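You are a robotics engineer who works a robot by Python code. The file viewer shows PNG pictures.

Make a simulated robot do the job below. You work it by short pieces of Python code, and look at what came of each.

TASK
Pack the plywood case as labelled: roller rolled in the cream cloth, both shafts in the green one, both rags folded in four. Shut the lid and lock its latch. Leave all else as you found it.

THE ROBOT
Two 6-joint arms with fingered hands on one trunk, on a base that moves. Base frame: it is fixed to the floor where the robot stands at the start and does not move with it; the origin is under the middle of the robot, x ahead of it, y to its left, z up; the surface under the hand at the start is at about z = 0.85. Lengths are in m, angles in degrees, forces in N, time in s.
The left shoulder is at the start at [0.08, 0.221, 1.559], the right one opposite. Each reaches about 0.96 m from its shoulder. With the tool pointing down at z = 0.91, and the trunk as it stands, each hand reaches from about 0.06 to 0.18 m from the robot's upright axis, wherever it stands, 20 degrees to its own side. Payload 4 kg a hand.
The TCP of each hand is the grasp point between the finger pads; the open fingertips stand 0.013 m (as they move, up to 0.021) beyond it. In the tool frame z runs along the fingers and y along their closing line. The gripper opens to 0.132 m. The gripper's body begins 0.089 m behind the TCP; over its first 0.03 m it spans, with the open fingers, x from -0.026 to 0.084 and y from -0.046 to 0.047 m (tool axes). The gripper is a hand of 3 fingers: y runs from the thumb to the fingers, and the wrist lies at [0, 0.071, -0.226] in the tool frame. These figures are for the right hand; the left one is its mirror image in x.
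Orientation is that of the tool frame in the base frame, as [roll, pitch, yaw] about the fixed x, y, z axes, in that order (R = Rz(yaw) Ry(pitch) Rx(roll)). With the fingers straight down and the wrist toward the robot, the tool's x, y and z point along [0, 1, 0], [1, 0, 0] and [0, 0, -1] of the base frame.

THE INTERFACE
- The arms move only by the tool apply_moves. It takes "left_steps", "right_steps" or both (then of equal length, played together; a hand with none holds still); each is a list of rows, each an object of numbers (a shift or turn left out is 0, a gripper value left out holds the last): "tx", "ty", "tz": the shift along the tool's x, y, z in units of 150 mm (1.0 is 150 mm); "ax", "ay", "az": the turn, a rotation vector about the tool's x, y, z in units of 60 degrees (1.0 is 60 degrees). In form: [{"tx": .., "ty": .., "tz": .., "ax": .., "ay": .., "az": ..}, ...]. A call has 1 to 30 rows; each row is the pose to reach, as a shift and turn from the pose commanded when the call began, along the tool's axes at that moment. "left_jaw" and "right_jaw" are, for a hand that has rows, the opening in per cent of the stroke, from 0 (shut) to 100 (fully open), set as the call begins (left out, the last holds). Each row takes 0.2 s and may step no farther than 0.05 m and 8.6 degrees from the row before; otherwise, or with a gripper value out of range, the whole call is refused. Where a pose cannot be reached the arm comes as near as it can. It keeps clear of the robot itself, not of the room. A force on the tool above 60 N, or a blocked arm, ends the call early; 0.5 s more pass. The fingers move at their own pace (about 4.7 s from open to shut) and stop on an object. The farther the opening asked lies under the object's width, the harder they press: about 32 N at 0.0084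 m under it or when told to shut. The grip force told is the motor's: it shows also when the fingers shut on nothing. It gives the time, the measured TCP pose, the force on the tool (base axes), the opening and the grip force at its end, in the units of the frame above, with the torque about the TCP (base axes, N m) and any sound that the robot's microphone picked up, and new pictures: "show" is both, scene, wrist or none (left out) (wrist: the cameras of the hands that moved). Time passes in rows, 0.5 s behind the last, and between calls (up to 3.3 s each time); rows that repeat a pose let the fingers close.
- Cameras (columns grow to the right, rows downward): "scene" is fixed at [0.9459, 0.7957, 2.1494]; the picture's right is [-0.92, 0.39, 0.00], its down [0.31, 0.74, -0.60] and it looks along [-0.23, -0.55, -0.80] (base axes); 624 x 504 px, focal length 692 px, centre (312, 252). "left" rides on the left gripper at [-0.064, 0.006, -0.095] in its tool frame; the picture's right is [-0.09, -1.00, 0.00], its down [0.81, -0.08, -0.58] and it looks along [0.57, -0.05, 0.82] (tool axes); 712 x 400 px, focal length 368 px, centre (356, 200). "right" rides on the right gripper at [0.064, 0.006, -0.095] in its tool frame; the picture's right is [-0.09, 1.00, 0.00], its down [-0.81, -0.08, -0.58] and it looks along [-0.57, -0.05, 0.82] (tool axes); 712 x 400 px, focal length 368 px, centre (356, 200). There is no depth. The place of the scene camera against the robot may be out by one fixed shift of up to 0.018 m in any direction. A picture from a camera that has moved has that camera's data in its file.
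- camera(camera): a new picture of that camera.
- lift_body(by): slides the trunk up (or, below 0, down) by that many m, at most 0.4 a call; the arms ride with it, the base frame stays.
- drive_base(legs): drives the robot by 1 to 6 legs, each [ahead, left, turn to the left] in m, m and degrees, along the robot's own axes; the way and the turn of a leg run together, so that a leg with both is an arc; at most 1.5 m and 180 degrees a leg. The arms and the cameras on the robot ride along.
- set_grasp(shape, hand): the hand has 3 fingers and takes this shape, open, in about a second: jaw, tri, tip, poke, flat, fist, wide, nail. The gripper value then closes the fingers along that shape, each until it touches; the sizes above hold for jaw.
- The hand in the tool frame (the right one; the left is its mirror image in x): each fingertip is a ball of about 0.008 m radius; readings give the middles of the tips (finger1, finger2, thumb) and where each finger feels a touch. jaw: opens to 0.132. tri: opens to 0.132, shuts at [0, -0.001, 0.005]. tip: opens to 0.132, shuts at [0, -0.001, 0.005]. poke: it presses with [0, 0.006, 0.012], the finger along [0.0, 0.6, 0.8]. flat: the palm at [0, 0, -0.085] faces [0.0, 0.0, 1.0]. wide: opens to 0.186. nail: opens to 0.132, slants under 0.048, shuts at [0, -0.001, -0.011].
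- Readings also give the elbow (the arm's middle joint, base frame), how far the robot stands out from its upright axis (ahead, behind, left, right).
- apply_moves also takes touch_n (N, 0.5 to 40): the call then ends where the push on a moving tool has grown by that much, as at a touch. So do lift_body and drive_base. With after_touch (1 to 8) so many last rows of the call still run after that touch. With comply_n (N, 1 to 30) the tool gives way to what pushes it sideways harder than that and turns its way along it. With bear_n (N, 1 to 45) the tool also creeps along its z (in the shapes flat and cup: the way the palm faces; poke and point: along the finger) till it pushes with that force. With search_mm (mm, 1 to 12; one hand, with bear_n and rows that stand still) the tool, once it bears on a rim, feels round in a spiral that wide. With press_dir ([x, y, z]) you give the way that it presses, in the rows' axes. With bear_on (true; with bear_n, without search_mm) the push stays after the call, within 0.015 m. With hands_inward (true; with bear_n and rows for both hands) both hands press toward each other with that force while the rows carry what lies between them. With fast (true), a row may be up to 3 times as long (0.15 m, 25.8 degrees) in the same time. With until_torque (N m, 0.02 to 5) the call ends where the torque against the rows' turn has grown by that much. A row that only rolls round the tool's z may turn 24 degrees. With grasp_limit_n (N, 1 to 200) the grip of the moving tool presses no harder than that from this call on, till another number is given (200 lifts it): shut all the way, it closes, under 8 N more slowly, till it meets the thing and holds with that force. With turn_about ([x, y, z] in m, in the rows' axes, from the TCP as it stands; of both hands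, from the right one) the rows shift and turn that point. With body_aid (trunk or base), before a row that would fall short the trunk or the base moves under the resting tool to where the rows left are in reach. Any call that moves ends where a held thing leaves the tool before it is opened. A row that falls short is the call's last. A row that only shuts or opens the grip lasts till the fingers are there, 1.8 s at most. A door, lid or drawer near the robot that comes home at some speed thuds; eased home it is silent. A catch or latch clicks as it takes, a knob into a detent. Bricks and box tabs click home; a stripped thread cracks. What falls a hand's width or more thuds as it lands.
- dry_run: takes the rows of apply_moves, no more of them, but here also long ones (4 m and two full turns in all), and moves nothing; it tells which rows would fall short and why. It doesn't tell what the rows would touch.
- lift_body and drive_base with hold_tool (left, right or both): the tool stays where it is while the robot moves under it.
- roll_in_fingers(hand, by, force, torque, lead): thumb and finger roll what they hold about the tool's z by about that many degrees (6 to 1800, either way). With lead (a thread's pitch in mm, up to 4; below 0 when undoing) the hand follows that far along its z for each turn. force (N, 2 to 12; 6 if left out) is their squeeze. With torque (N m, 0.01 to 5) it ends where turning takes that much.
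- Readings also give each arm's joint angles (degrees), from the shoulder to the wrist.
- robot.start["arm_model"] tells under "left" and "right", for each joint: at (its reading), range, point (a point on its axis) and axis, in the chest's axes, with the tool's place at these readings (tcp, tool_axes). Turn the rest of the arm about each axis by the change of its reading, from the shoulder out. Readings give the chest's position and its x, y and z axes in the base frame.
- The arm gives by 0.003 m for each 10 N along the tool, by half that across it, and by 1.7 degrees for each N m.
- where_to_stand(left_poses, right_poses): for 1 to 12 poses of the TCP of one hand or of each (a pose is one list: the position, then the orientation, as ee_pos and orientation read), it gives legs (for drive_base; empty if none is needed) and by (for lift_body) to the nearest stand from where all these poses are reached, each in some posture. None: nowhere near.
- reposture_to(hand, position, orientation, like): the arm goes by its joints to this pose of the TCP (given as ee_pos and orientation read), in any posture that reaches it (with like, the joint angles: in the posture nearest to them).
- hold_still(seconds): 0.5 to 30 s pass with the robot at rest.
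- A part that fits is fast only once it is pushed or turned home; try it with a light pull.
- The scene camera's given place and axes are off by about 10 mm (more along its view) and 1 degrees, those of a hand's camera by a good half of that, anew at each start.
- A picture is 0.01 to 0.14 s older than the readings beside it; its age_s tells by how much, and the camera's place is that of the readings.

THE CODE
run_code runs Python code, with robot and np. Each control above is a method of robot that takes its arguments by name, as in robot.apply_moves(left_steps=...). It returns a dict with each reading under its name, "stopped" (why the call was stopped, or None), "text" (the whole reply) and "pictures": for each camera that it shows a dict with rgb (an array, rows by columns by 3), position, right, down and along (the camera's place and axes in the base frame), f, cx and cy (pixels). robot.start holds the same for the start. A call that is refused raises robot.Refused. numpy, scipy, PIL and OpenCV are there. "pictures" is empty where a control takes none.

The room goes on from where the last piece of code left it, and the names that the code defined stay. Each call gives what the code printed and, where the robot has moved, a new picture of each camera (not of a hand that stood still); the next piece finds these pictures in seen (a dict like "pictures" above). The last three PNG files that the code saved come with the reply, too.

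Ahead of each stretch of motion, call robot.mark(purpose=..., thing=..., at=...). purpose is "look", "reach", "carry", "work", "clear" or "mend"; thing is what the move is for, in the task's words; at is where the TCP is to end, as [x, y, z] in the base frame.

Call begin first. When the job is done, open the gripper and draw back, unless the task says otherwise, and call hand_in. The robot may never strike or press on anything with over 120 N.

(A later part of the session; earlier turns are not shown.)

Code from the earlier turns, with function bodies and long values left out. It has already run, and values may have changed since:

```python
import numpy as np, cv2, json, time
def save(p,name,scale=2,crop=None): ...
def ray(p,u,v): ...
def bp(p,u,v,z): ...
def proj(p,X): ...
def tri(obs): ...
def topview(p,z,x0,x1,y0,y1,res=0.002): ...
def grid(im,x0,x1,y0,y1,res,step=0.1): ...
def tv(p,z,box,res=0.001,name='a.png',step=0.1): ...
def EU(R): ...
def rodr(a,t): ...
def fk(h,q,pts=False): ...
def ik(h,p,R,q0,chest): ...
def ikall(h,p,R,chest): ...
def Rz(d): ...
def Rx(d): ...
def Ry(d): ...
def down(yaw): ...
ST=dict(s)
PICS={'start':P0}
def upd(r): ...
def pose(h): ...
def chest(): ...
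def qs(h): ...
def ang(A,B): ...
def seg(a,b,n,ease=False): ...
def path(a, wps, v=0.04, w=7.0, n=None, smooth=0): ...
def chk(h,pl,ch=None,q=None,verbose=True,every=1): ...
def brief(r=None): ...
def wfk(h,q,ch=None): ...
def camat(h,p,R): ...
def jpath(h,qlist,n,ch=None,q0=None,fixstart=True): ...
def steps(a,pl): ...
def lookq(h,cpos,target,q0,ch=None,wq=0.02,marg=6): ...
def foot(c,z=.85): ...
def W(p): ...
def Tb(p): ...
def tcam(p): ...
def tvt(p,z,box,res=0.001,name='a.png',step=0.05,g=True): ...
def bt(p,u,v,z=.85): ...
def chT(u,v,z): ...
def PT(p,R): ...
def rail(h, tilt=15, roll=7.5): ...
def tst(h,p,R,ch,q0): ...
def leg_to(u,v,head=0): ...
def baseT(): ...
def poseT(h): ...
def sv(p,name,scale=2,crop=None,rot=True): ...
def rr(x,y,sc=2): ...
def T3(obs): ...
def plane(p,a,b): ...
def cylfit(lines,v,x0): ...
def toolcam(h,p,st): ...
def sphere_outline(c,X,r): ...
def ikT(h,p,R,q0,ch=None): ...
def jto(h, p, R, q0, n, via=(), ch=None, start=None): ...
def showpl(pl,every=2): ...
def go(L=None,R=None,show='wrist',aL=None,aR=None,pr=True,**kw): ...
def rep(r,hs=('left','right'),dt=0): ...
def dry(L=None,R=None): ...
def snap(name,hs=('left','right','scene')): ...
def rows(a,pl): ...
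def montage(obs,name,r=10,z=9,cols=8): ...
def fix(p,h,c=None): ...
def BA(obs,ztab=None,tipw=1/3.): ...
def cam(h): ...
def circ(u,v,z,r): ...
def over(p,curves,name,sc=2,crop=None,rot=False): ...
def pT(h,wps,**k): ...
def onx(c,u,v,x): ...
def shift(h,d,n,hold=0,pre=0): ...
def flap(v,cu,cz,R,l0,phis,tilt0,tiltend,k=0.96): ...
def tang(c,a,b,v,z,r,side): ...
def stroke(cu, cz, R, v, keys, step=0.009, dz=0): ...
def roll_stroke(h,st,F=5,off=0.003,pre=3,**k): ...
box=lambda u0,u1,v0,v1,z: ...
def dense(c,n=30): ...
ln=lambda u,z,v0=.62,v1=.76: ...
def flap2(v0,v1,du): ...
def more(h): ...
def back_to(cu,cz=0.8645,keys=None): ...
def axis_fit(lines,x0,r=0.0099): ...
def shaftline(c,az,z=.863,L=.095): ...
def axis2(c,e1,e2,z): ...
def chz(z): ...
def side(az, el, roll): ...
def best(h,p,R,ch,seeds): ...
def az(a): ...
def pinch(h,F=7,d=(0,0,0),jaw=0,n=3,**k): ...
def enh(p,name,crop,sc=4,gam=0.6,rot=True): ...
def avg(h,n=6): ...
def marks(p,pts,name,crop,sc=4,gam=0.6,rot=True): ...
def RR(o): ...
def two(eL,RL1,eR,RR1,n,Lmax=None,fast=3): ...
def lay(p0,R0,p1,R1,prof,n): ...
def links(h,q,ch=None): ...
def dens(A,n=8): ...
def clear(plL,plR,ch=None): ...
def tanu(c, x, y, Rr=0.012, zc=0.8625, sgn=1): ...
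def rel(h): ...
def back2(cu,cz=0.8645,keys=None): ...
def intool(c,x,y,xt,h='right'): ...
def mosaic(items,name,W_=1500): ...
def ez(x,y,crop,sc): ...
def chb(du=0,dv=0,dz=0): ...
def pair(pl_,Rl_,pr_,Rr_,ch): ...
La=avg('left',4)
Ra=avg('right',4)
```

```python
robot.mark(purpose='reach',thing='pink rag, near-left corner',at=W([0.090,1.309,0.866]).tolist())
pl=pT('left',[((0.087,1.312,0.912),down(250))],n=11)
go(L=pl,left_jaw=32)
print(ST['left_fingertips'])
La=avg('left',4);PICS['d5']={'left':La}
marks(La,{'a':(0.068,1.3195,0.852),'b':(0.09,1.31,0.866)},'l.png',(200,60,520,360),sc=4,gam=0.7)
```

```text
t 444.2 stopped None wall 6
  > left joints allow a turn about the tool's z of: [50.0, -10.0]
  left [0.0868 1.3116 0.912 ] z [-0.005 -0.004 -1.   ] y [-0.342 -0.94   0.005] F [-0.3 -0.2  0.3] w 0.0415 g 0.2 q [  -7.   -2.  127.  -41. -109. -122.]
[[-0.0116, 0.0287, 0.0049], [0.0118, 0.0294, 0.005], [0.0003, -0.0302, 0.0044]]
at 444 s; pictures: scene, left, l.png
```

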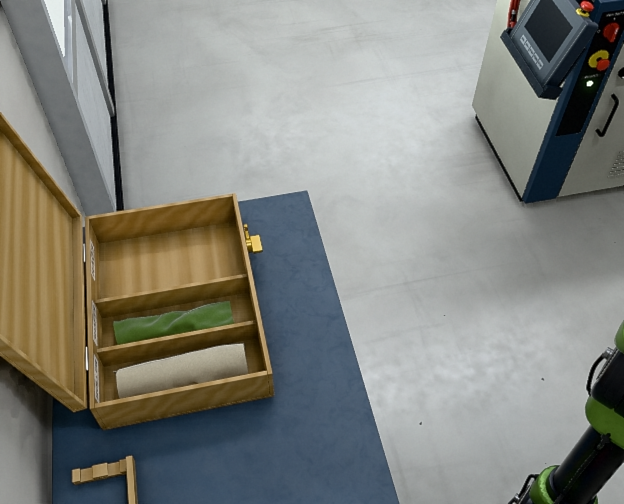

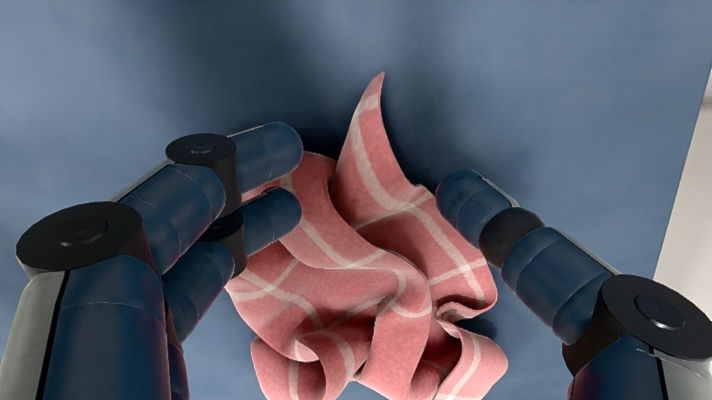

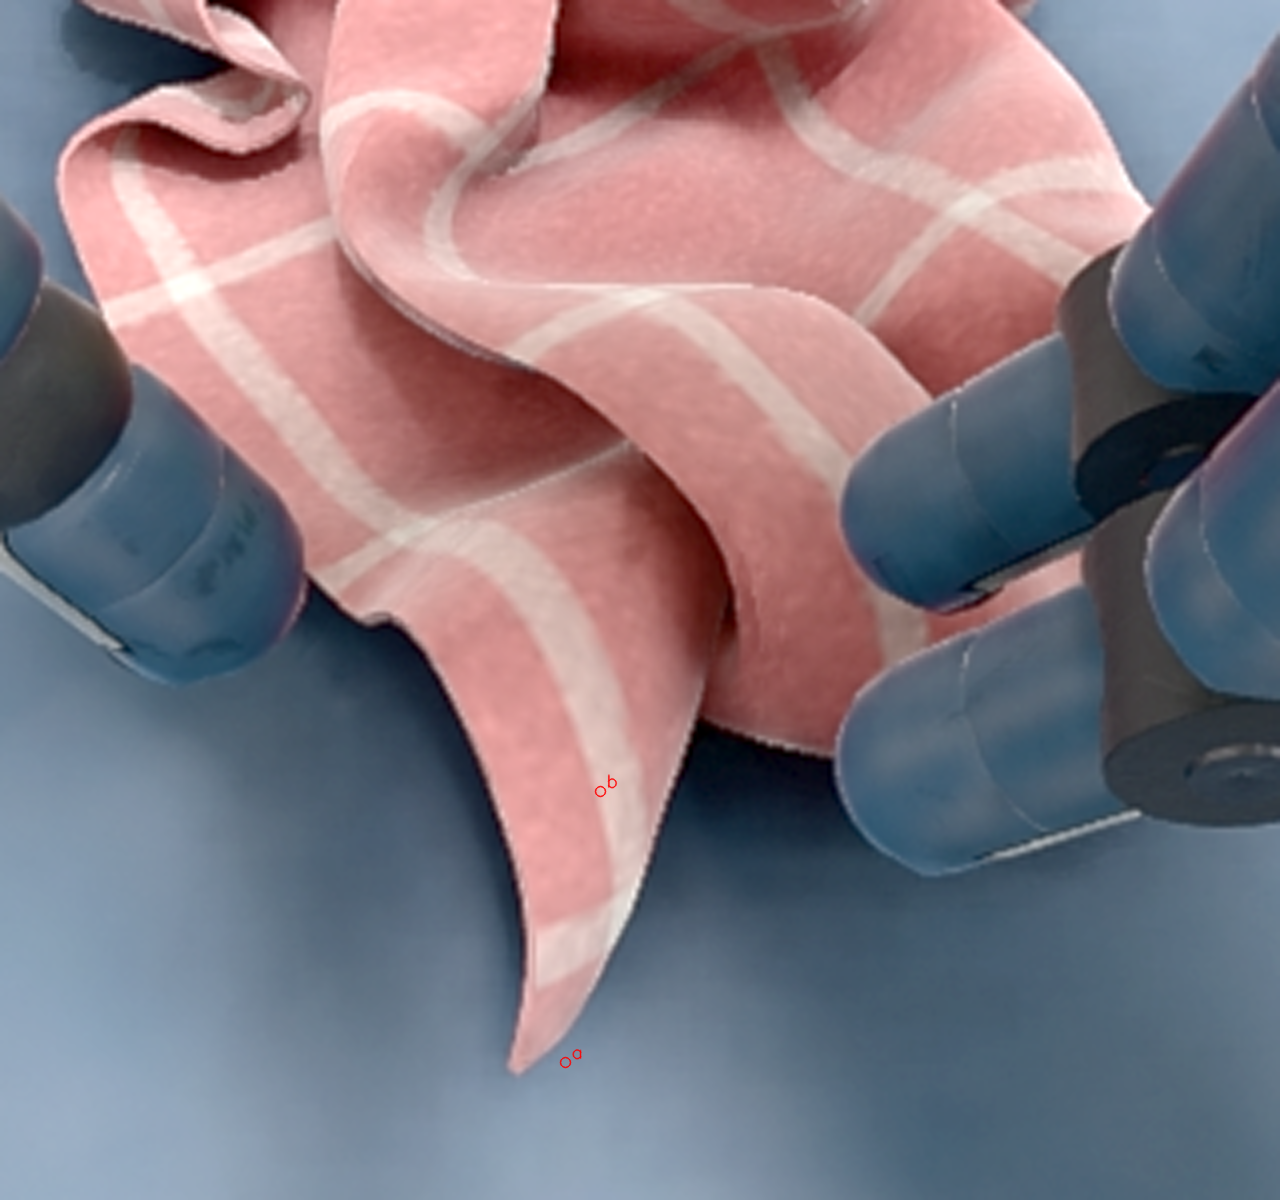

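```python
A=PICS['d4']['left'];B=La
cA,cB=(380,110,580,310),(200,60,520,360)
for nm,a,b in [('tip',(550,1078),(516,1072)),('bs',(578,935),(533,968)),('s1',(135,585),(325,578)),('x1',(210,510),(405,535)),('x2',(435,205),(645,295))]:
    print(nm,T3([(A,*ez(*a,cA,6)),(B,*ez(*b,cB,4))]))
for z in (0.855,0.865,0.875):
    print(z,bt(B,*ez(700,700,cB,4),z),bt(B,*ez(625,900,cB,4),z),bt(B,*ez(470,720,cB,4),z),bt(B,*ez(780,745,cB,4),z))
```

```text
tip (array([0.0657, 1.3246, 0.8616]), [array([-0.1, -0.2]), array([0.1, 0.4])])
bs (array([0.0716, 1.321 , 0.8737]), [array([-0.6, -1.7]), array([0.2, 2.4])])
s1 (array([0.1235, 1.3338, 0.8663]), [array([0.1, 0.5]), array([ 0.1, -0.6])])
x1 (array([0.1267, 1.3238, 0.8679]), [array([-0. , -0.5]), array([-0. ,  0.7])])
x2 (array([0.1421, 1.2911, 0.8826]), [array([-0. ,  0.3]), array([ 0.1, -0.4])])
0.855 [0.1037 1.2946 0.855 ] [0.0822 1.3094 0.855 ] [0.108  1.3211 0.855 ] [0.0956 1.2874 0.855 ]
0.865 [0.0983 1.2967 0.865 ] [0.0782 1.3105 0.865 ] [0.1023 1.3214 0.865 ] [0.0908 1.29   0.865 ]
0.875 [0.0929 1.2987 0.875 ] [0.0743 1.3115 0.875 ] [0.0966 1.3217 0.875 ] [0.086  1.2925 0.875 ]
at 444 s; pictures: none, as the robot has not moved
```

```python
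pl=pT('left',[((0.081,1.319,0.895),down(250)),((0.081,1.319,0.8675),down(250))],n=6,smooth=1)
go(L=pl,left_jaw=22,show=None)
Lb=avg('left',3)
enh(Lb,'l.png',(200,60,520,360),sc=4,gam=0.7)
```

```text
t 445.8 stopped None wall 5
  > left joints allow a turn about the tool's z of: [50.0, -20.0]
  left [0.0812 1.3192 0.8675] z [ 0.004  0.002 -1.   ] y [-0.342 -0.94  -0.003] F [-0.4  0.1  0.7] w 0.0288 g 0.0 q [  -6.   -7.  124.  -40. -102. -118.]
at 446 s; pictures: scene, left, l.png
```

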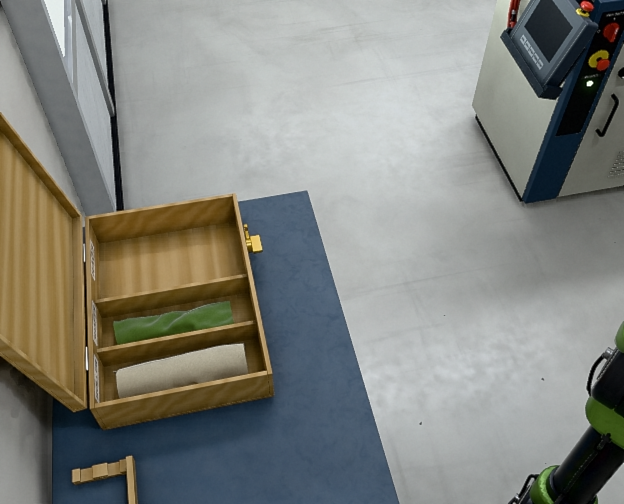

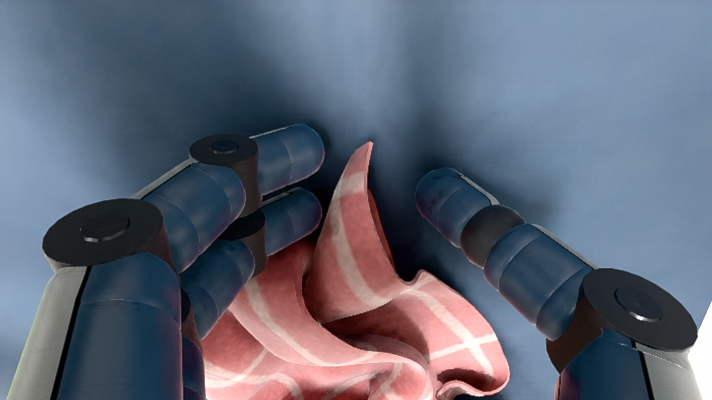

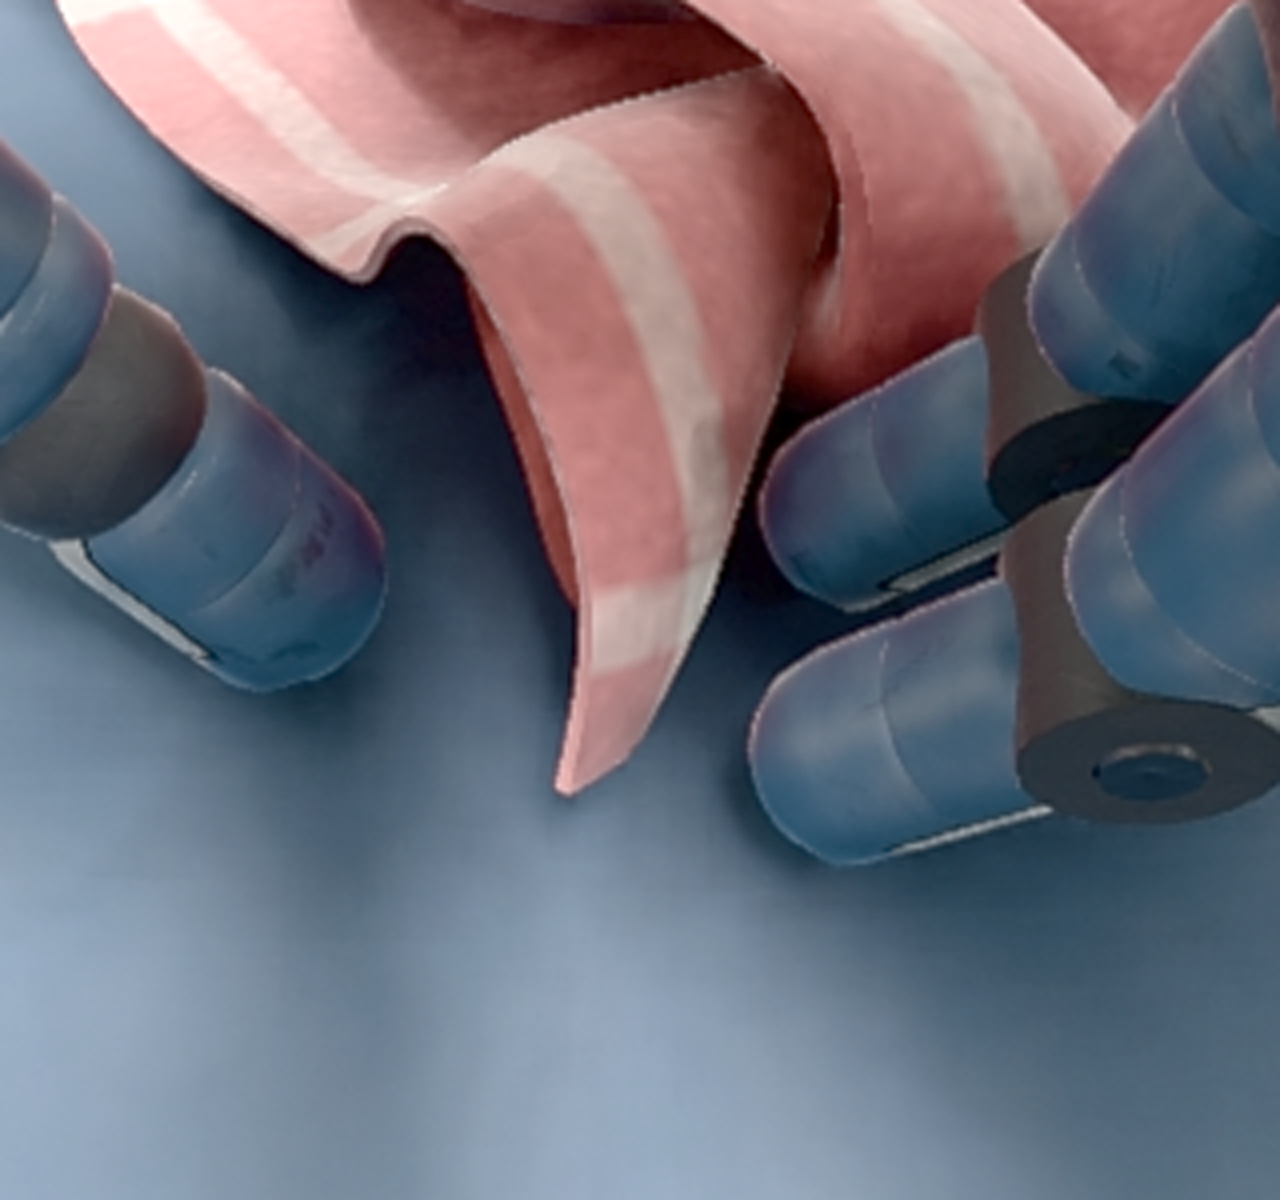

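```python
go(L=shift('left',(0.008,-0.004,-0.0005),4,hold=2,pre=1),left_jaw=0,show=None)
print(ST['left_fingertips'],ST.get('left_touch'))
Lb=avg('left',3)
enh(Lb,'l.png',(200,60,520,360),sc=4,gam=0.7)
```

```text
t 449.3 stopped None wall 17
  > left_mean force: [0.06, 0.07, 0.77]
  > right_mean force: [0.26, -0.17, -0.25]
  > left joints allow a turn about the tool's z of: [50.0, -20.0]
  left [0.0894 1.315  0.8673] z [ 0.004  0.002 -1.   ] y [-0.342 -0.94  -0.003] F [-0.1  0.1  0.6] w 0.0 g 31.5 q [  -7.   -5.  122.  -40. -102. -117.]
[[-0.0123, 0.0025, 0.0056], [0.0119, 0.0031, 0.0047], [-0.0002, -0.0032, 0.0031]] [None, [0.0127, 0.0454, -0.022], None]
at 449 s; pictures: scene, left, l.png
```

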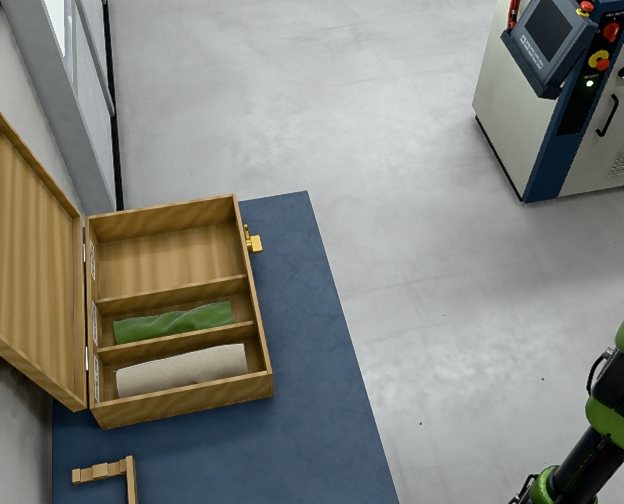

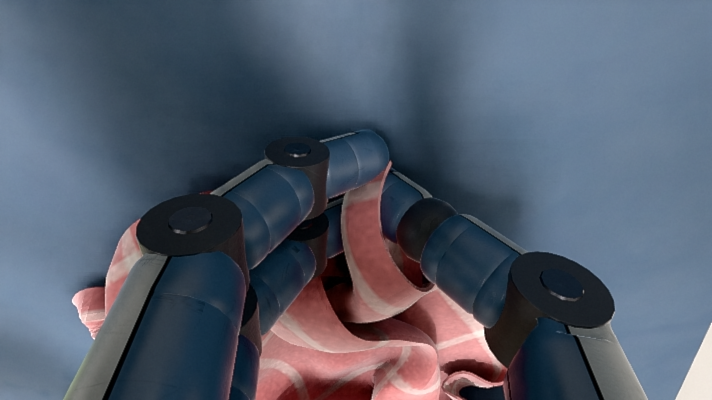

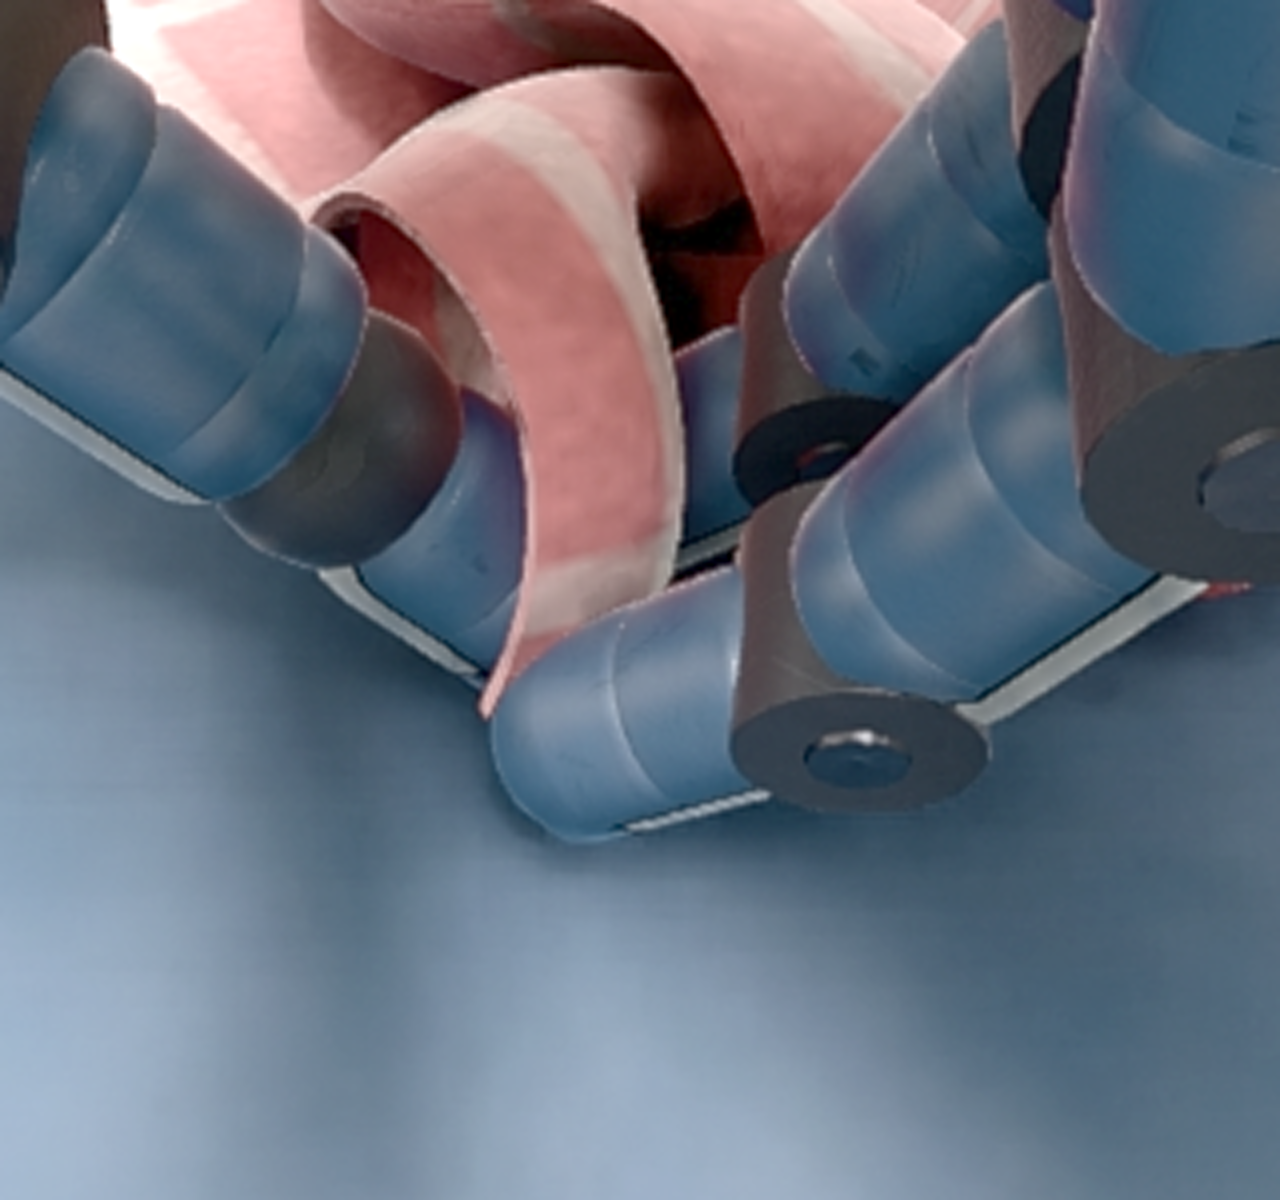

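```python
plL=pT('left',[((0.089,1.325,0.91),down(235)),((0.088,1.352,0.955),down(203))],n=12,smooth=2)
plR=pT('right',[((0.122,1.172,0.905),down(186))],n=12)
chk('left',plL);chk('right',plR);print(clear(plL,plR))
if dry(plL,plR):
    robot.mark(purpose='reach',thing='pink rag, near-right corner',at=W([0.127,1.192,0.866]).tolist())
    go(L=plL,R=plR,right_jaw=27,show=None)
    La=avg('left',3);Ra=avg('right',3);PICS['d6']={'left':La,'right':Ra}
    sv(La,'La.png');sv(Ra,'Ra.png')
```

```text
left n 12 bad [] qend [   7.   -4.  137.  -10.  -95. -169.] min [  -6.   -5.  123.  -39. -101. -169.] max [   7.   -4.  137.  -10.  -94. -122.]
right n 12 bad [] qend [ -45.   15.  105.  -24.  -87. -146.] min [ -45.    7.  105.  -24.  -87. -157.] max [ -38.   15.  114.  -17.  -85. -146.]
[0.16 0.16 0.16 0.16 0.16 0.16 0.16 0.16 0.16 0.16 0.17 0.17]
t 452.4 stopped None wall 18
  > left joints allow a turn about the tool's z of: [0.0, -50.0]
  > right joints allow a turn about the tool's z of: [50.0, -20.0]
  left [0.0882 1.3524 0.9544] z [-0.003 -0.003 -1.   ] y [-0.919 -0.394  0.003] F [-0.4 -0.5 -0.3] w 0.0 g 32.3 q [   8.   -4.  138.  -10.  -95. -169.]
  right [0.1224 1.1722 0.9046] z [-0.002 -0.002 -1.   ] y [-0.994 -0.106  0.002] F [-0.3 -0.2 -0.1] w 0.0353 g 0.0 q [ -46.   14.  105.  -24.  -87. -146.]
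at 452 s; pictures: scene, right, left, La.png, Ra.png
```

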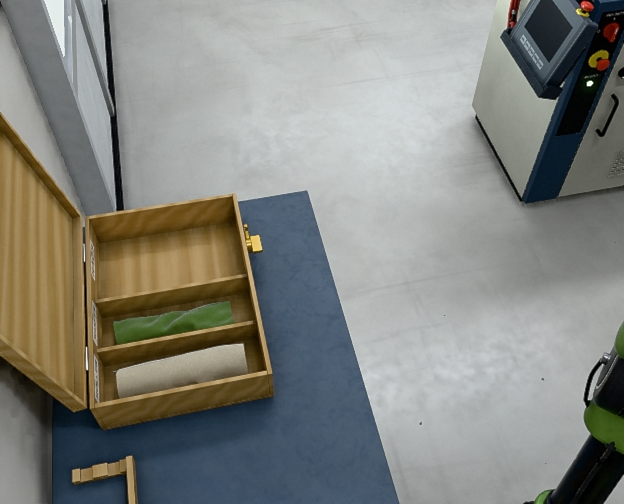

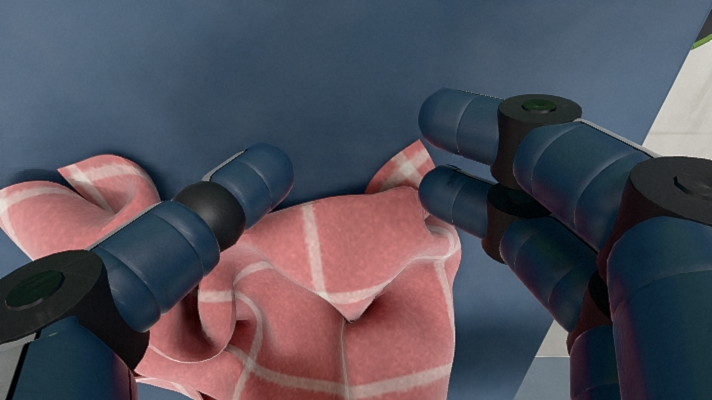

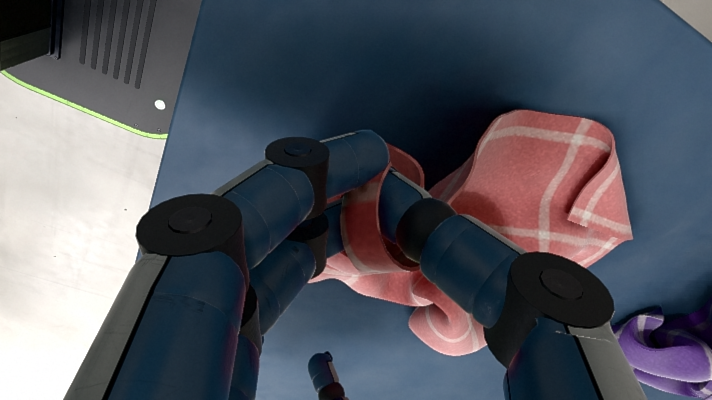

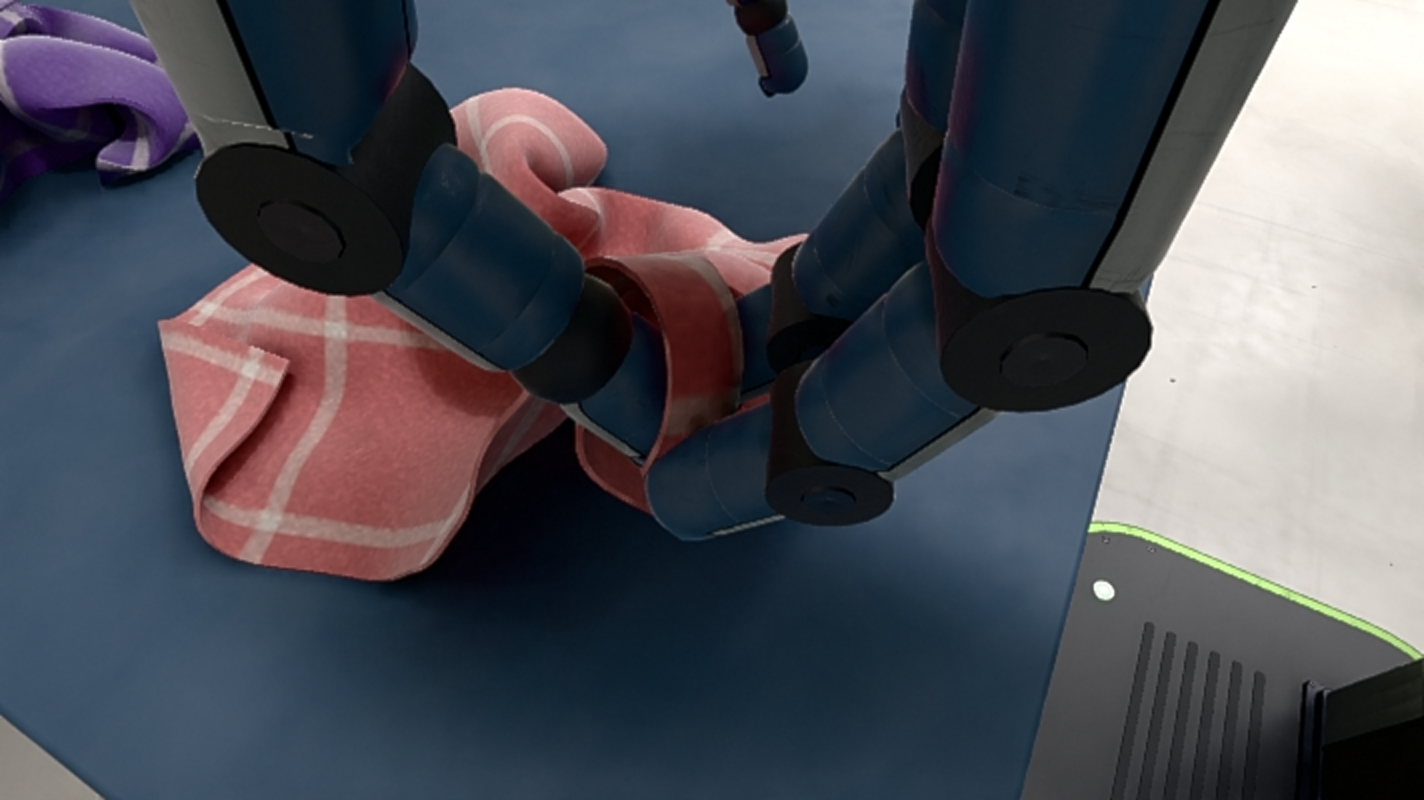

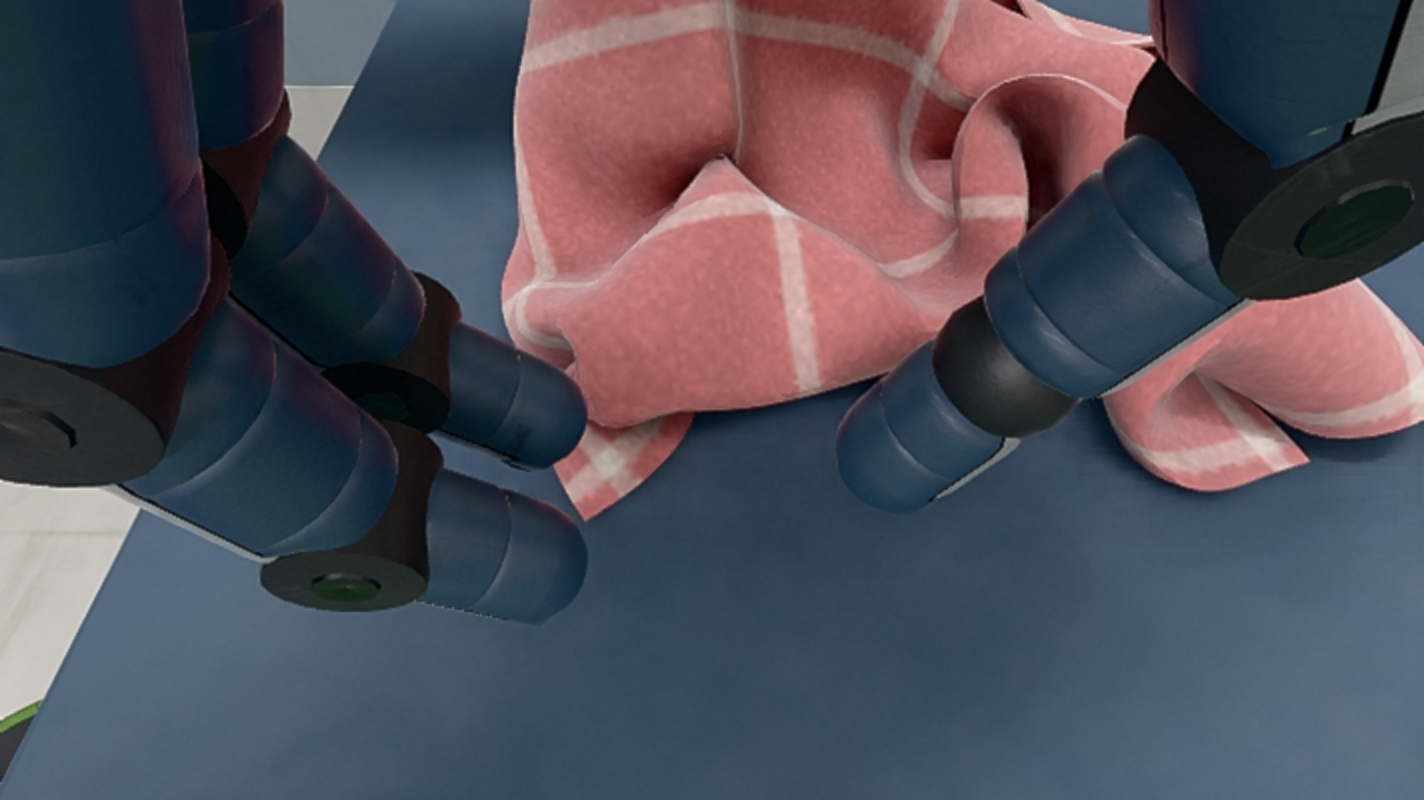

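```python
for nm,px in dict(tip=(586,520),l=(553,468),r=(692,416),fold=(615,428),cross=(607,462),f2=(800,397),edge=(503,300),P3=(1308,462)).items():
    print(nm,bt(Ra,*rr(*px),0.852),bt(Ra,*rr(*px),0.865))
enh(Ra,'r.png',(230,100,430,290),sc=6,gam=0.8)
```

```text
tip [0.0962 1.1869 0.852 ] [0.0986 1.1805 0.865 ]
l [0.0878 1.1992 0.852 ] [0.091  1.1917 0.865 ]
r [0.1176 1.2131 0.852 ] [0.118  1.2043 0.865 ]
fold [0.1004 1.2097 0.852 ] [0.1024 1.2012 0.865 ]
cross [0.0994 1.2008 0.852 ] [0.1015 1.1932 0.865 ]
f2 [0.1426 1.2187 0.852 ] [0.1406 1.2094 0.865 ]
edge [0.0686 1.2484 0.852 ] [0.0736 1.2363 0.865 ]
P3 [0.2532 1.2023 0.852 ] [0.2409 1.1945 0.865 ]
at 452 s; pictures: r.png
```

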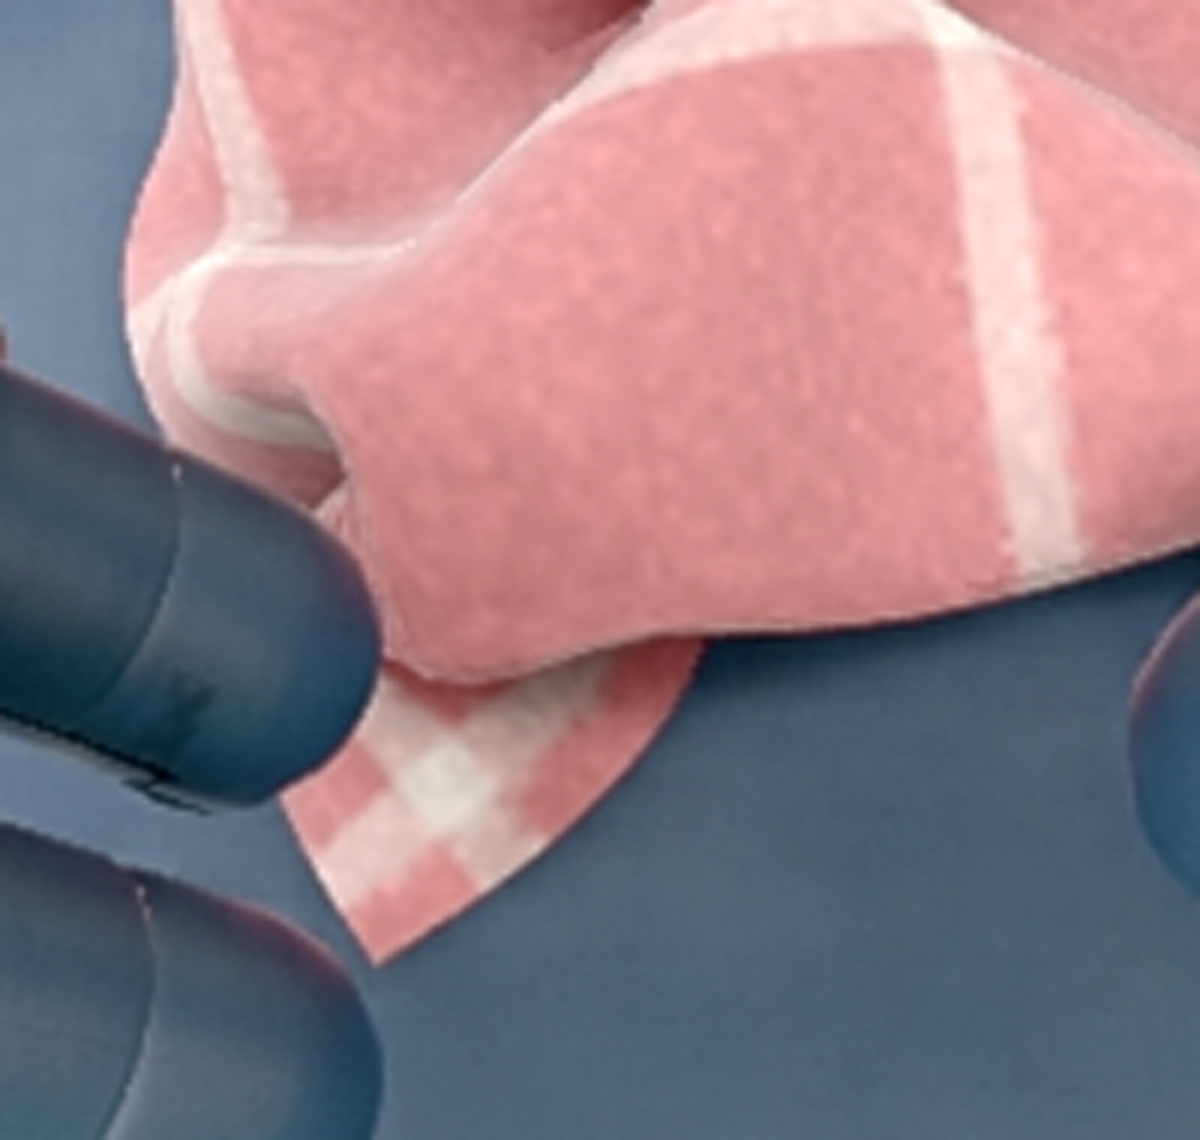

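```python
robot.mark(purpose='reach',thing='pink rag, near-right corner',at=W([0.124,1.186,0.866]).tolist())
go(R=pT('right',[((0.124,1.182,0.877),down(186))],n=3),show=None)
Rb=avg('right',4)
p,R=poseT('right');ft=np.array(ST['right_fingertips']);print([p+R@f for f in ft])
enh(Rb,'r.png',(200,100,450,330),sc=5,gam=0.8)
```

```text
t 453.4 stopped None wall 4
  > right joints allow a turn about the tool's z of: [60.0, -20.0]
  right [0.1238 1.1813 0.8772] z [-0.002 -0.002 -1.   ] y [-0.994 -0.106  0.002] F [ 0.4 -0.1  0.3] w 0.0353 g 0.1 q [ -46.   14.  101.  -25.  -83. -144.]
[array([0.1   , 1.1664, 0.8719]), array([0.0978, 1.1906, 0.8717]), array([0.1503, 1.1848, 0.8737])]
at 453 s; pictures: scene, right, r.png
```

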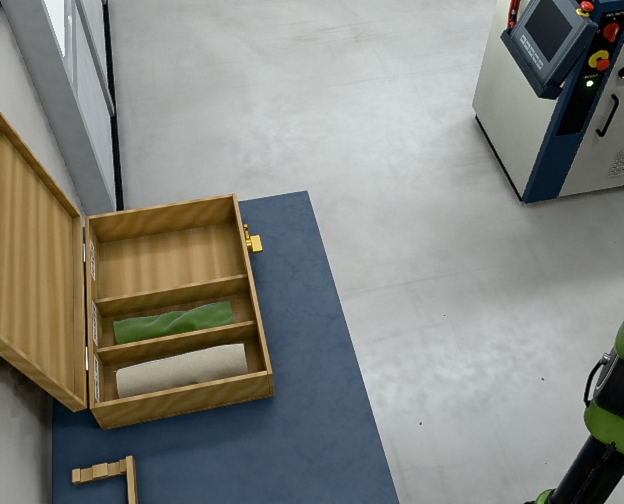

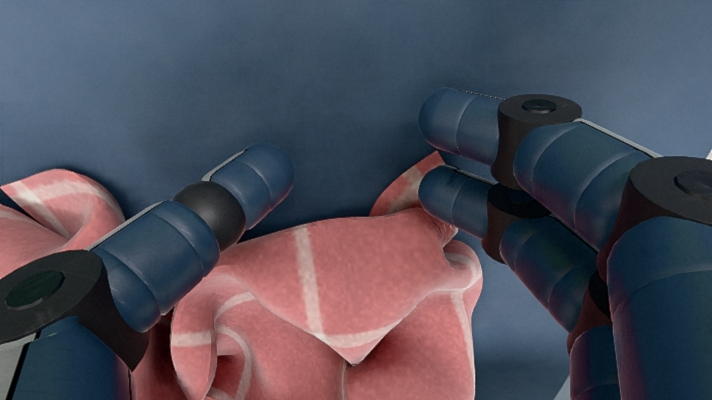

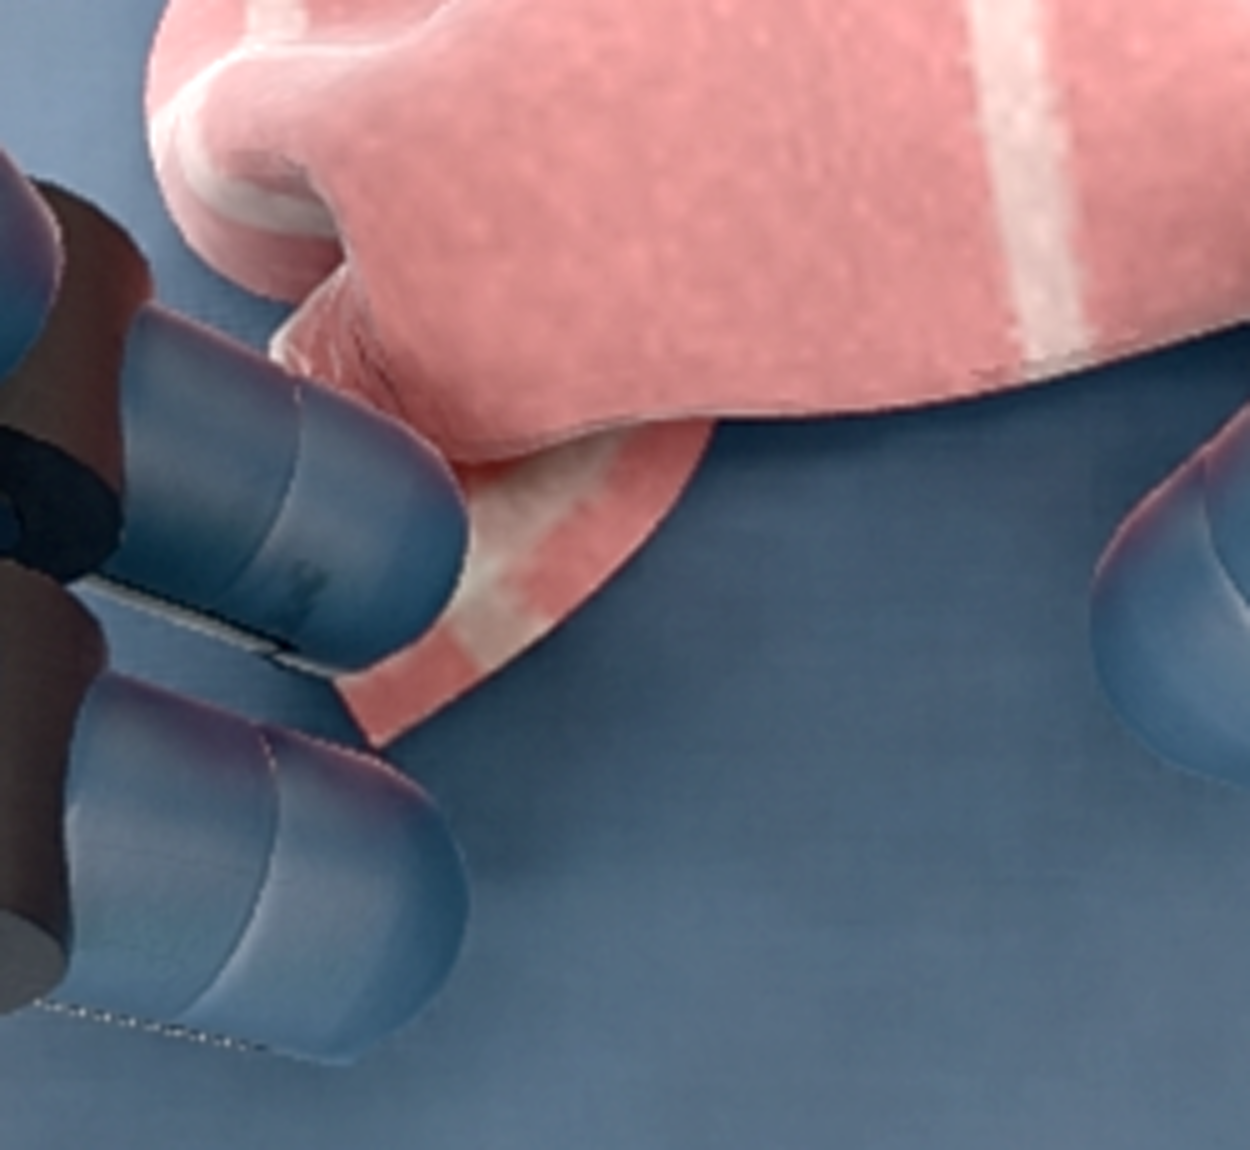

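```python
cA,cB=(230,100,430,290),(200,100,450,330)
for nm,a,b in [('tip',(378,965),(376,746)),('bs',(505,872),(520,642)),('lip',(465,683),(480,462)),('lip2',(1052,575),(1062,358))]:
    print(nm,T3([(Ra,*ez(*a,cA,6)),(Rb,*ez(*b,cB,5))]),bt(Rb,*ez(*b,cB,5),0.852))
```

```text
tip (array([0.0966, 1.1858, 0.8536]), [array([-0.1,  0.1]), array([ 0.1, -0.1])]) [0.0962 1.1867 0.852 ]
bs (array([0.1058, 1.1908, 0.8583]), [array([-1.3,  0.8]), array([ 1.6, -1. ])]) [0.1053 1.195  0.852 ]
lip (array([0.1014, 1.2072, 0.8563]), [array([-0.9,  0.5]), array([ 1.1, -0.6])]) [0.1009 1.2107 0.852 ]
lip2 (array([0.1436, 1.2131, 0.8619]), [array([-0.1, -0. ]), array([0.1, 0.1])]) [0.1456 1.2213 0.852 ]
at 453 s; pictures: none, as the robot has not moved
```

```python
robot.mark(purpose='work',thing='pink rag, draw the corner out',at=W([0.124,1.105,0.865]).tolist())
go(R=pT('right',[((0.1243,1.1878,0.8665),down(186))],n=2),show=None,pr=False)
go(R=shift('right',(0.0,-0.082,0),9,pre=3),bear_n=6,show=None)
Rb=avg('right',3);Lb=avg('left',2)
sv(Rb,'Ra.png');sv(Lb,'La.png')
```

```text
t 457.3 stopped None wall 16
  > right joints allow a turn about the tool's z of: [60.0, -20.0]
  right [0.1255 1.107  0.865 ] z [ 0.003  0.004 -1.   ] y [-0.995 -0.098 -0.003] F [-0.3  1.4  6.4] w 0.0357 g 0.1 q [ -39.    6.  109.  -21.  -80. -150.]
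at 457 s; pictures: scene, right, Ra.png, La.png
```

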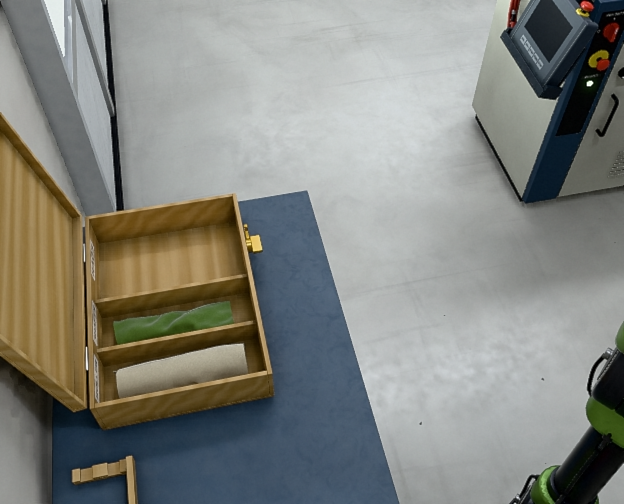

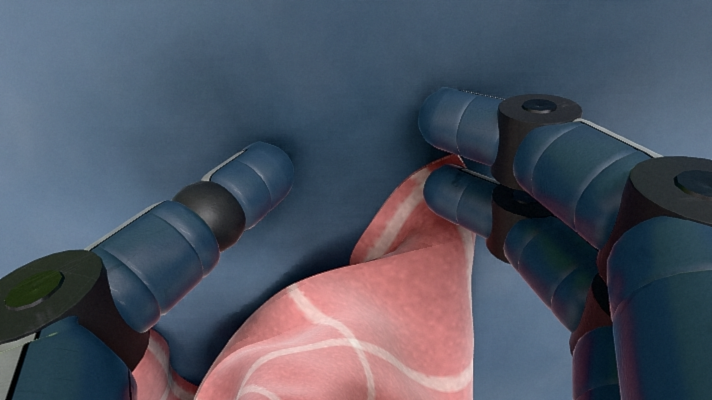

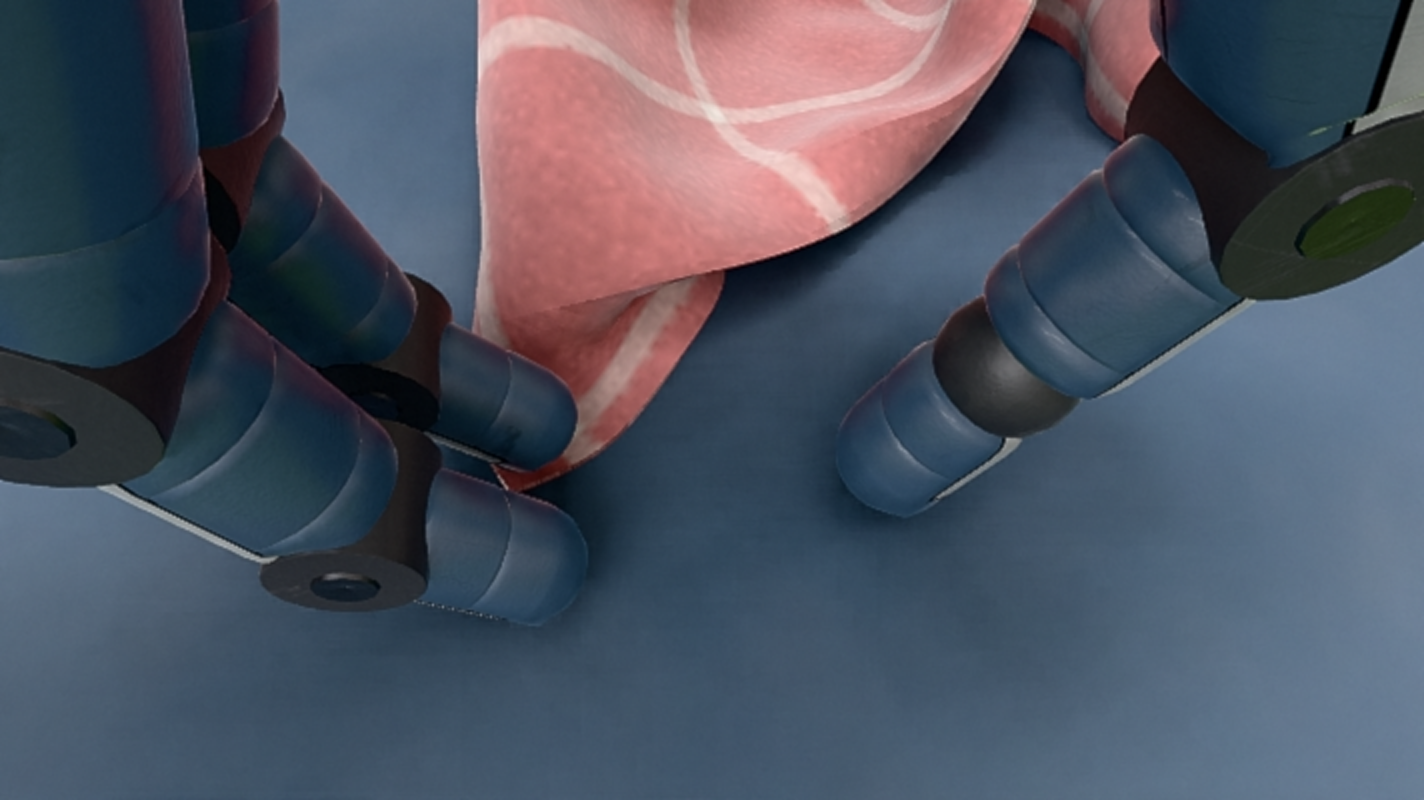

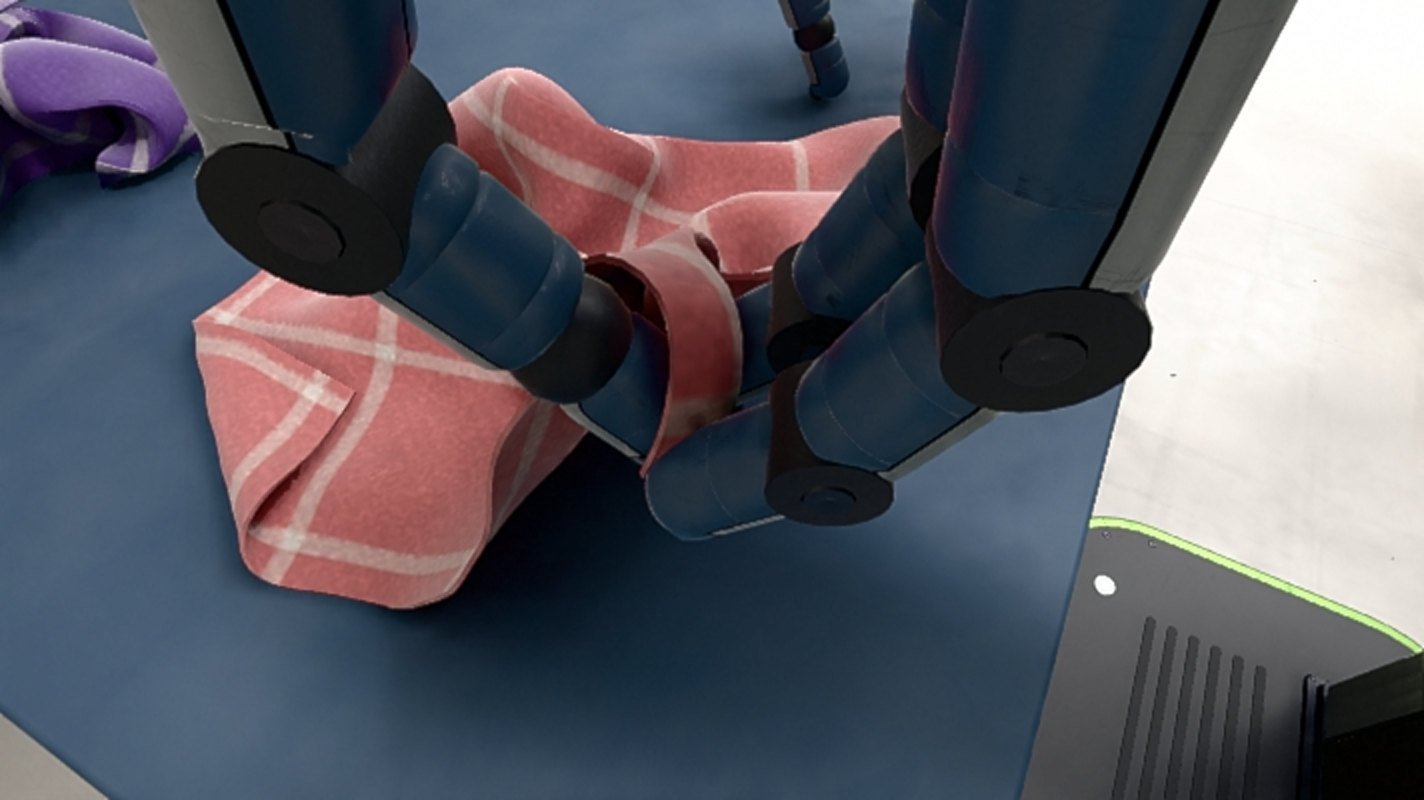

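```python
for nm,px in dict(tip=(510,490),e1=(620,435),e2=(690,345),e3=(722,275),l1=(478,320),f1=(560,308),f2=(640,288)).items():
    print(nm,bt(Rb,*rr(*px),0.853),bt(Rb,*rr(*px),0.865))
p,R=poseT('right');ft=np.array(ST['right_fingertips']);print([p+R@f for f in ft])
```

```text
tip [0.0951 1.107  0.853 ] [0.0987 1.1004 0.865 ]
e1 [0.1109 1.1168 0.853 ] [0.1126 1.1091 0.865 ]
e2 [0.1217 1.1354 0.853 ] [0.1221 1.1254 0.865 ]
e3 [0.1275 1.1525 0.853 ] [0.1271 1.1403 0.865 ]
l1 [0.0842 1.141  0.853 ] [0.0891 1.1302 0.865 ]
f1 [0.0983 1.1439 0.853 ] [0.1015 1.1328 0.865 ]
f2 [0.1124 1.149  0.853 ] [0.1138 1.1373 0.865 ]
[array([0.1017, 1.0923, 0.8595]), array([0.0971, 1.1161, 0.8599]), array([0.1522, 1.1104, 0.8616])]
at 457 s; pictures: none, as the robot has not moved
```

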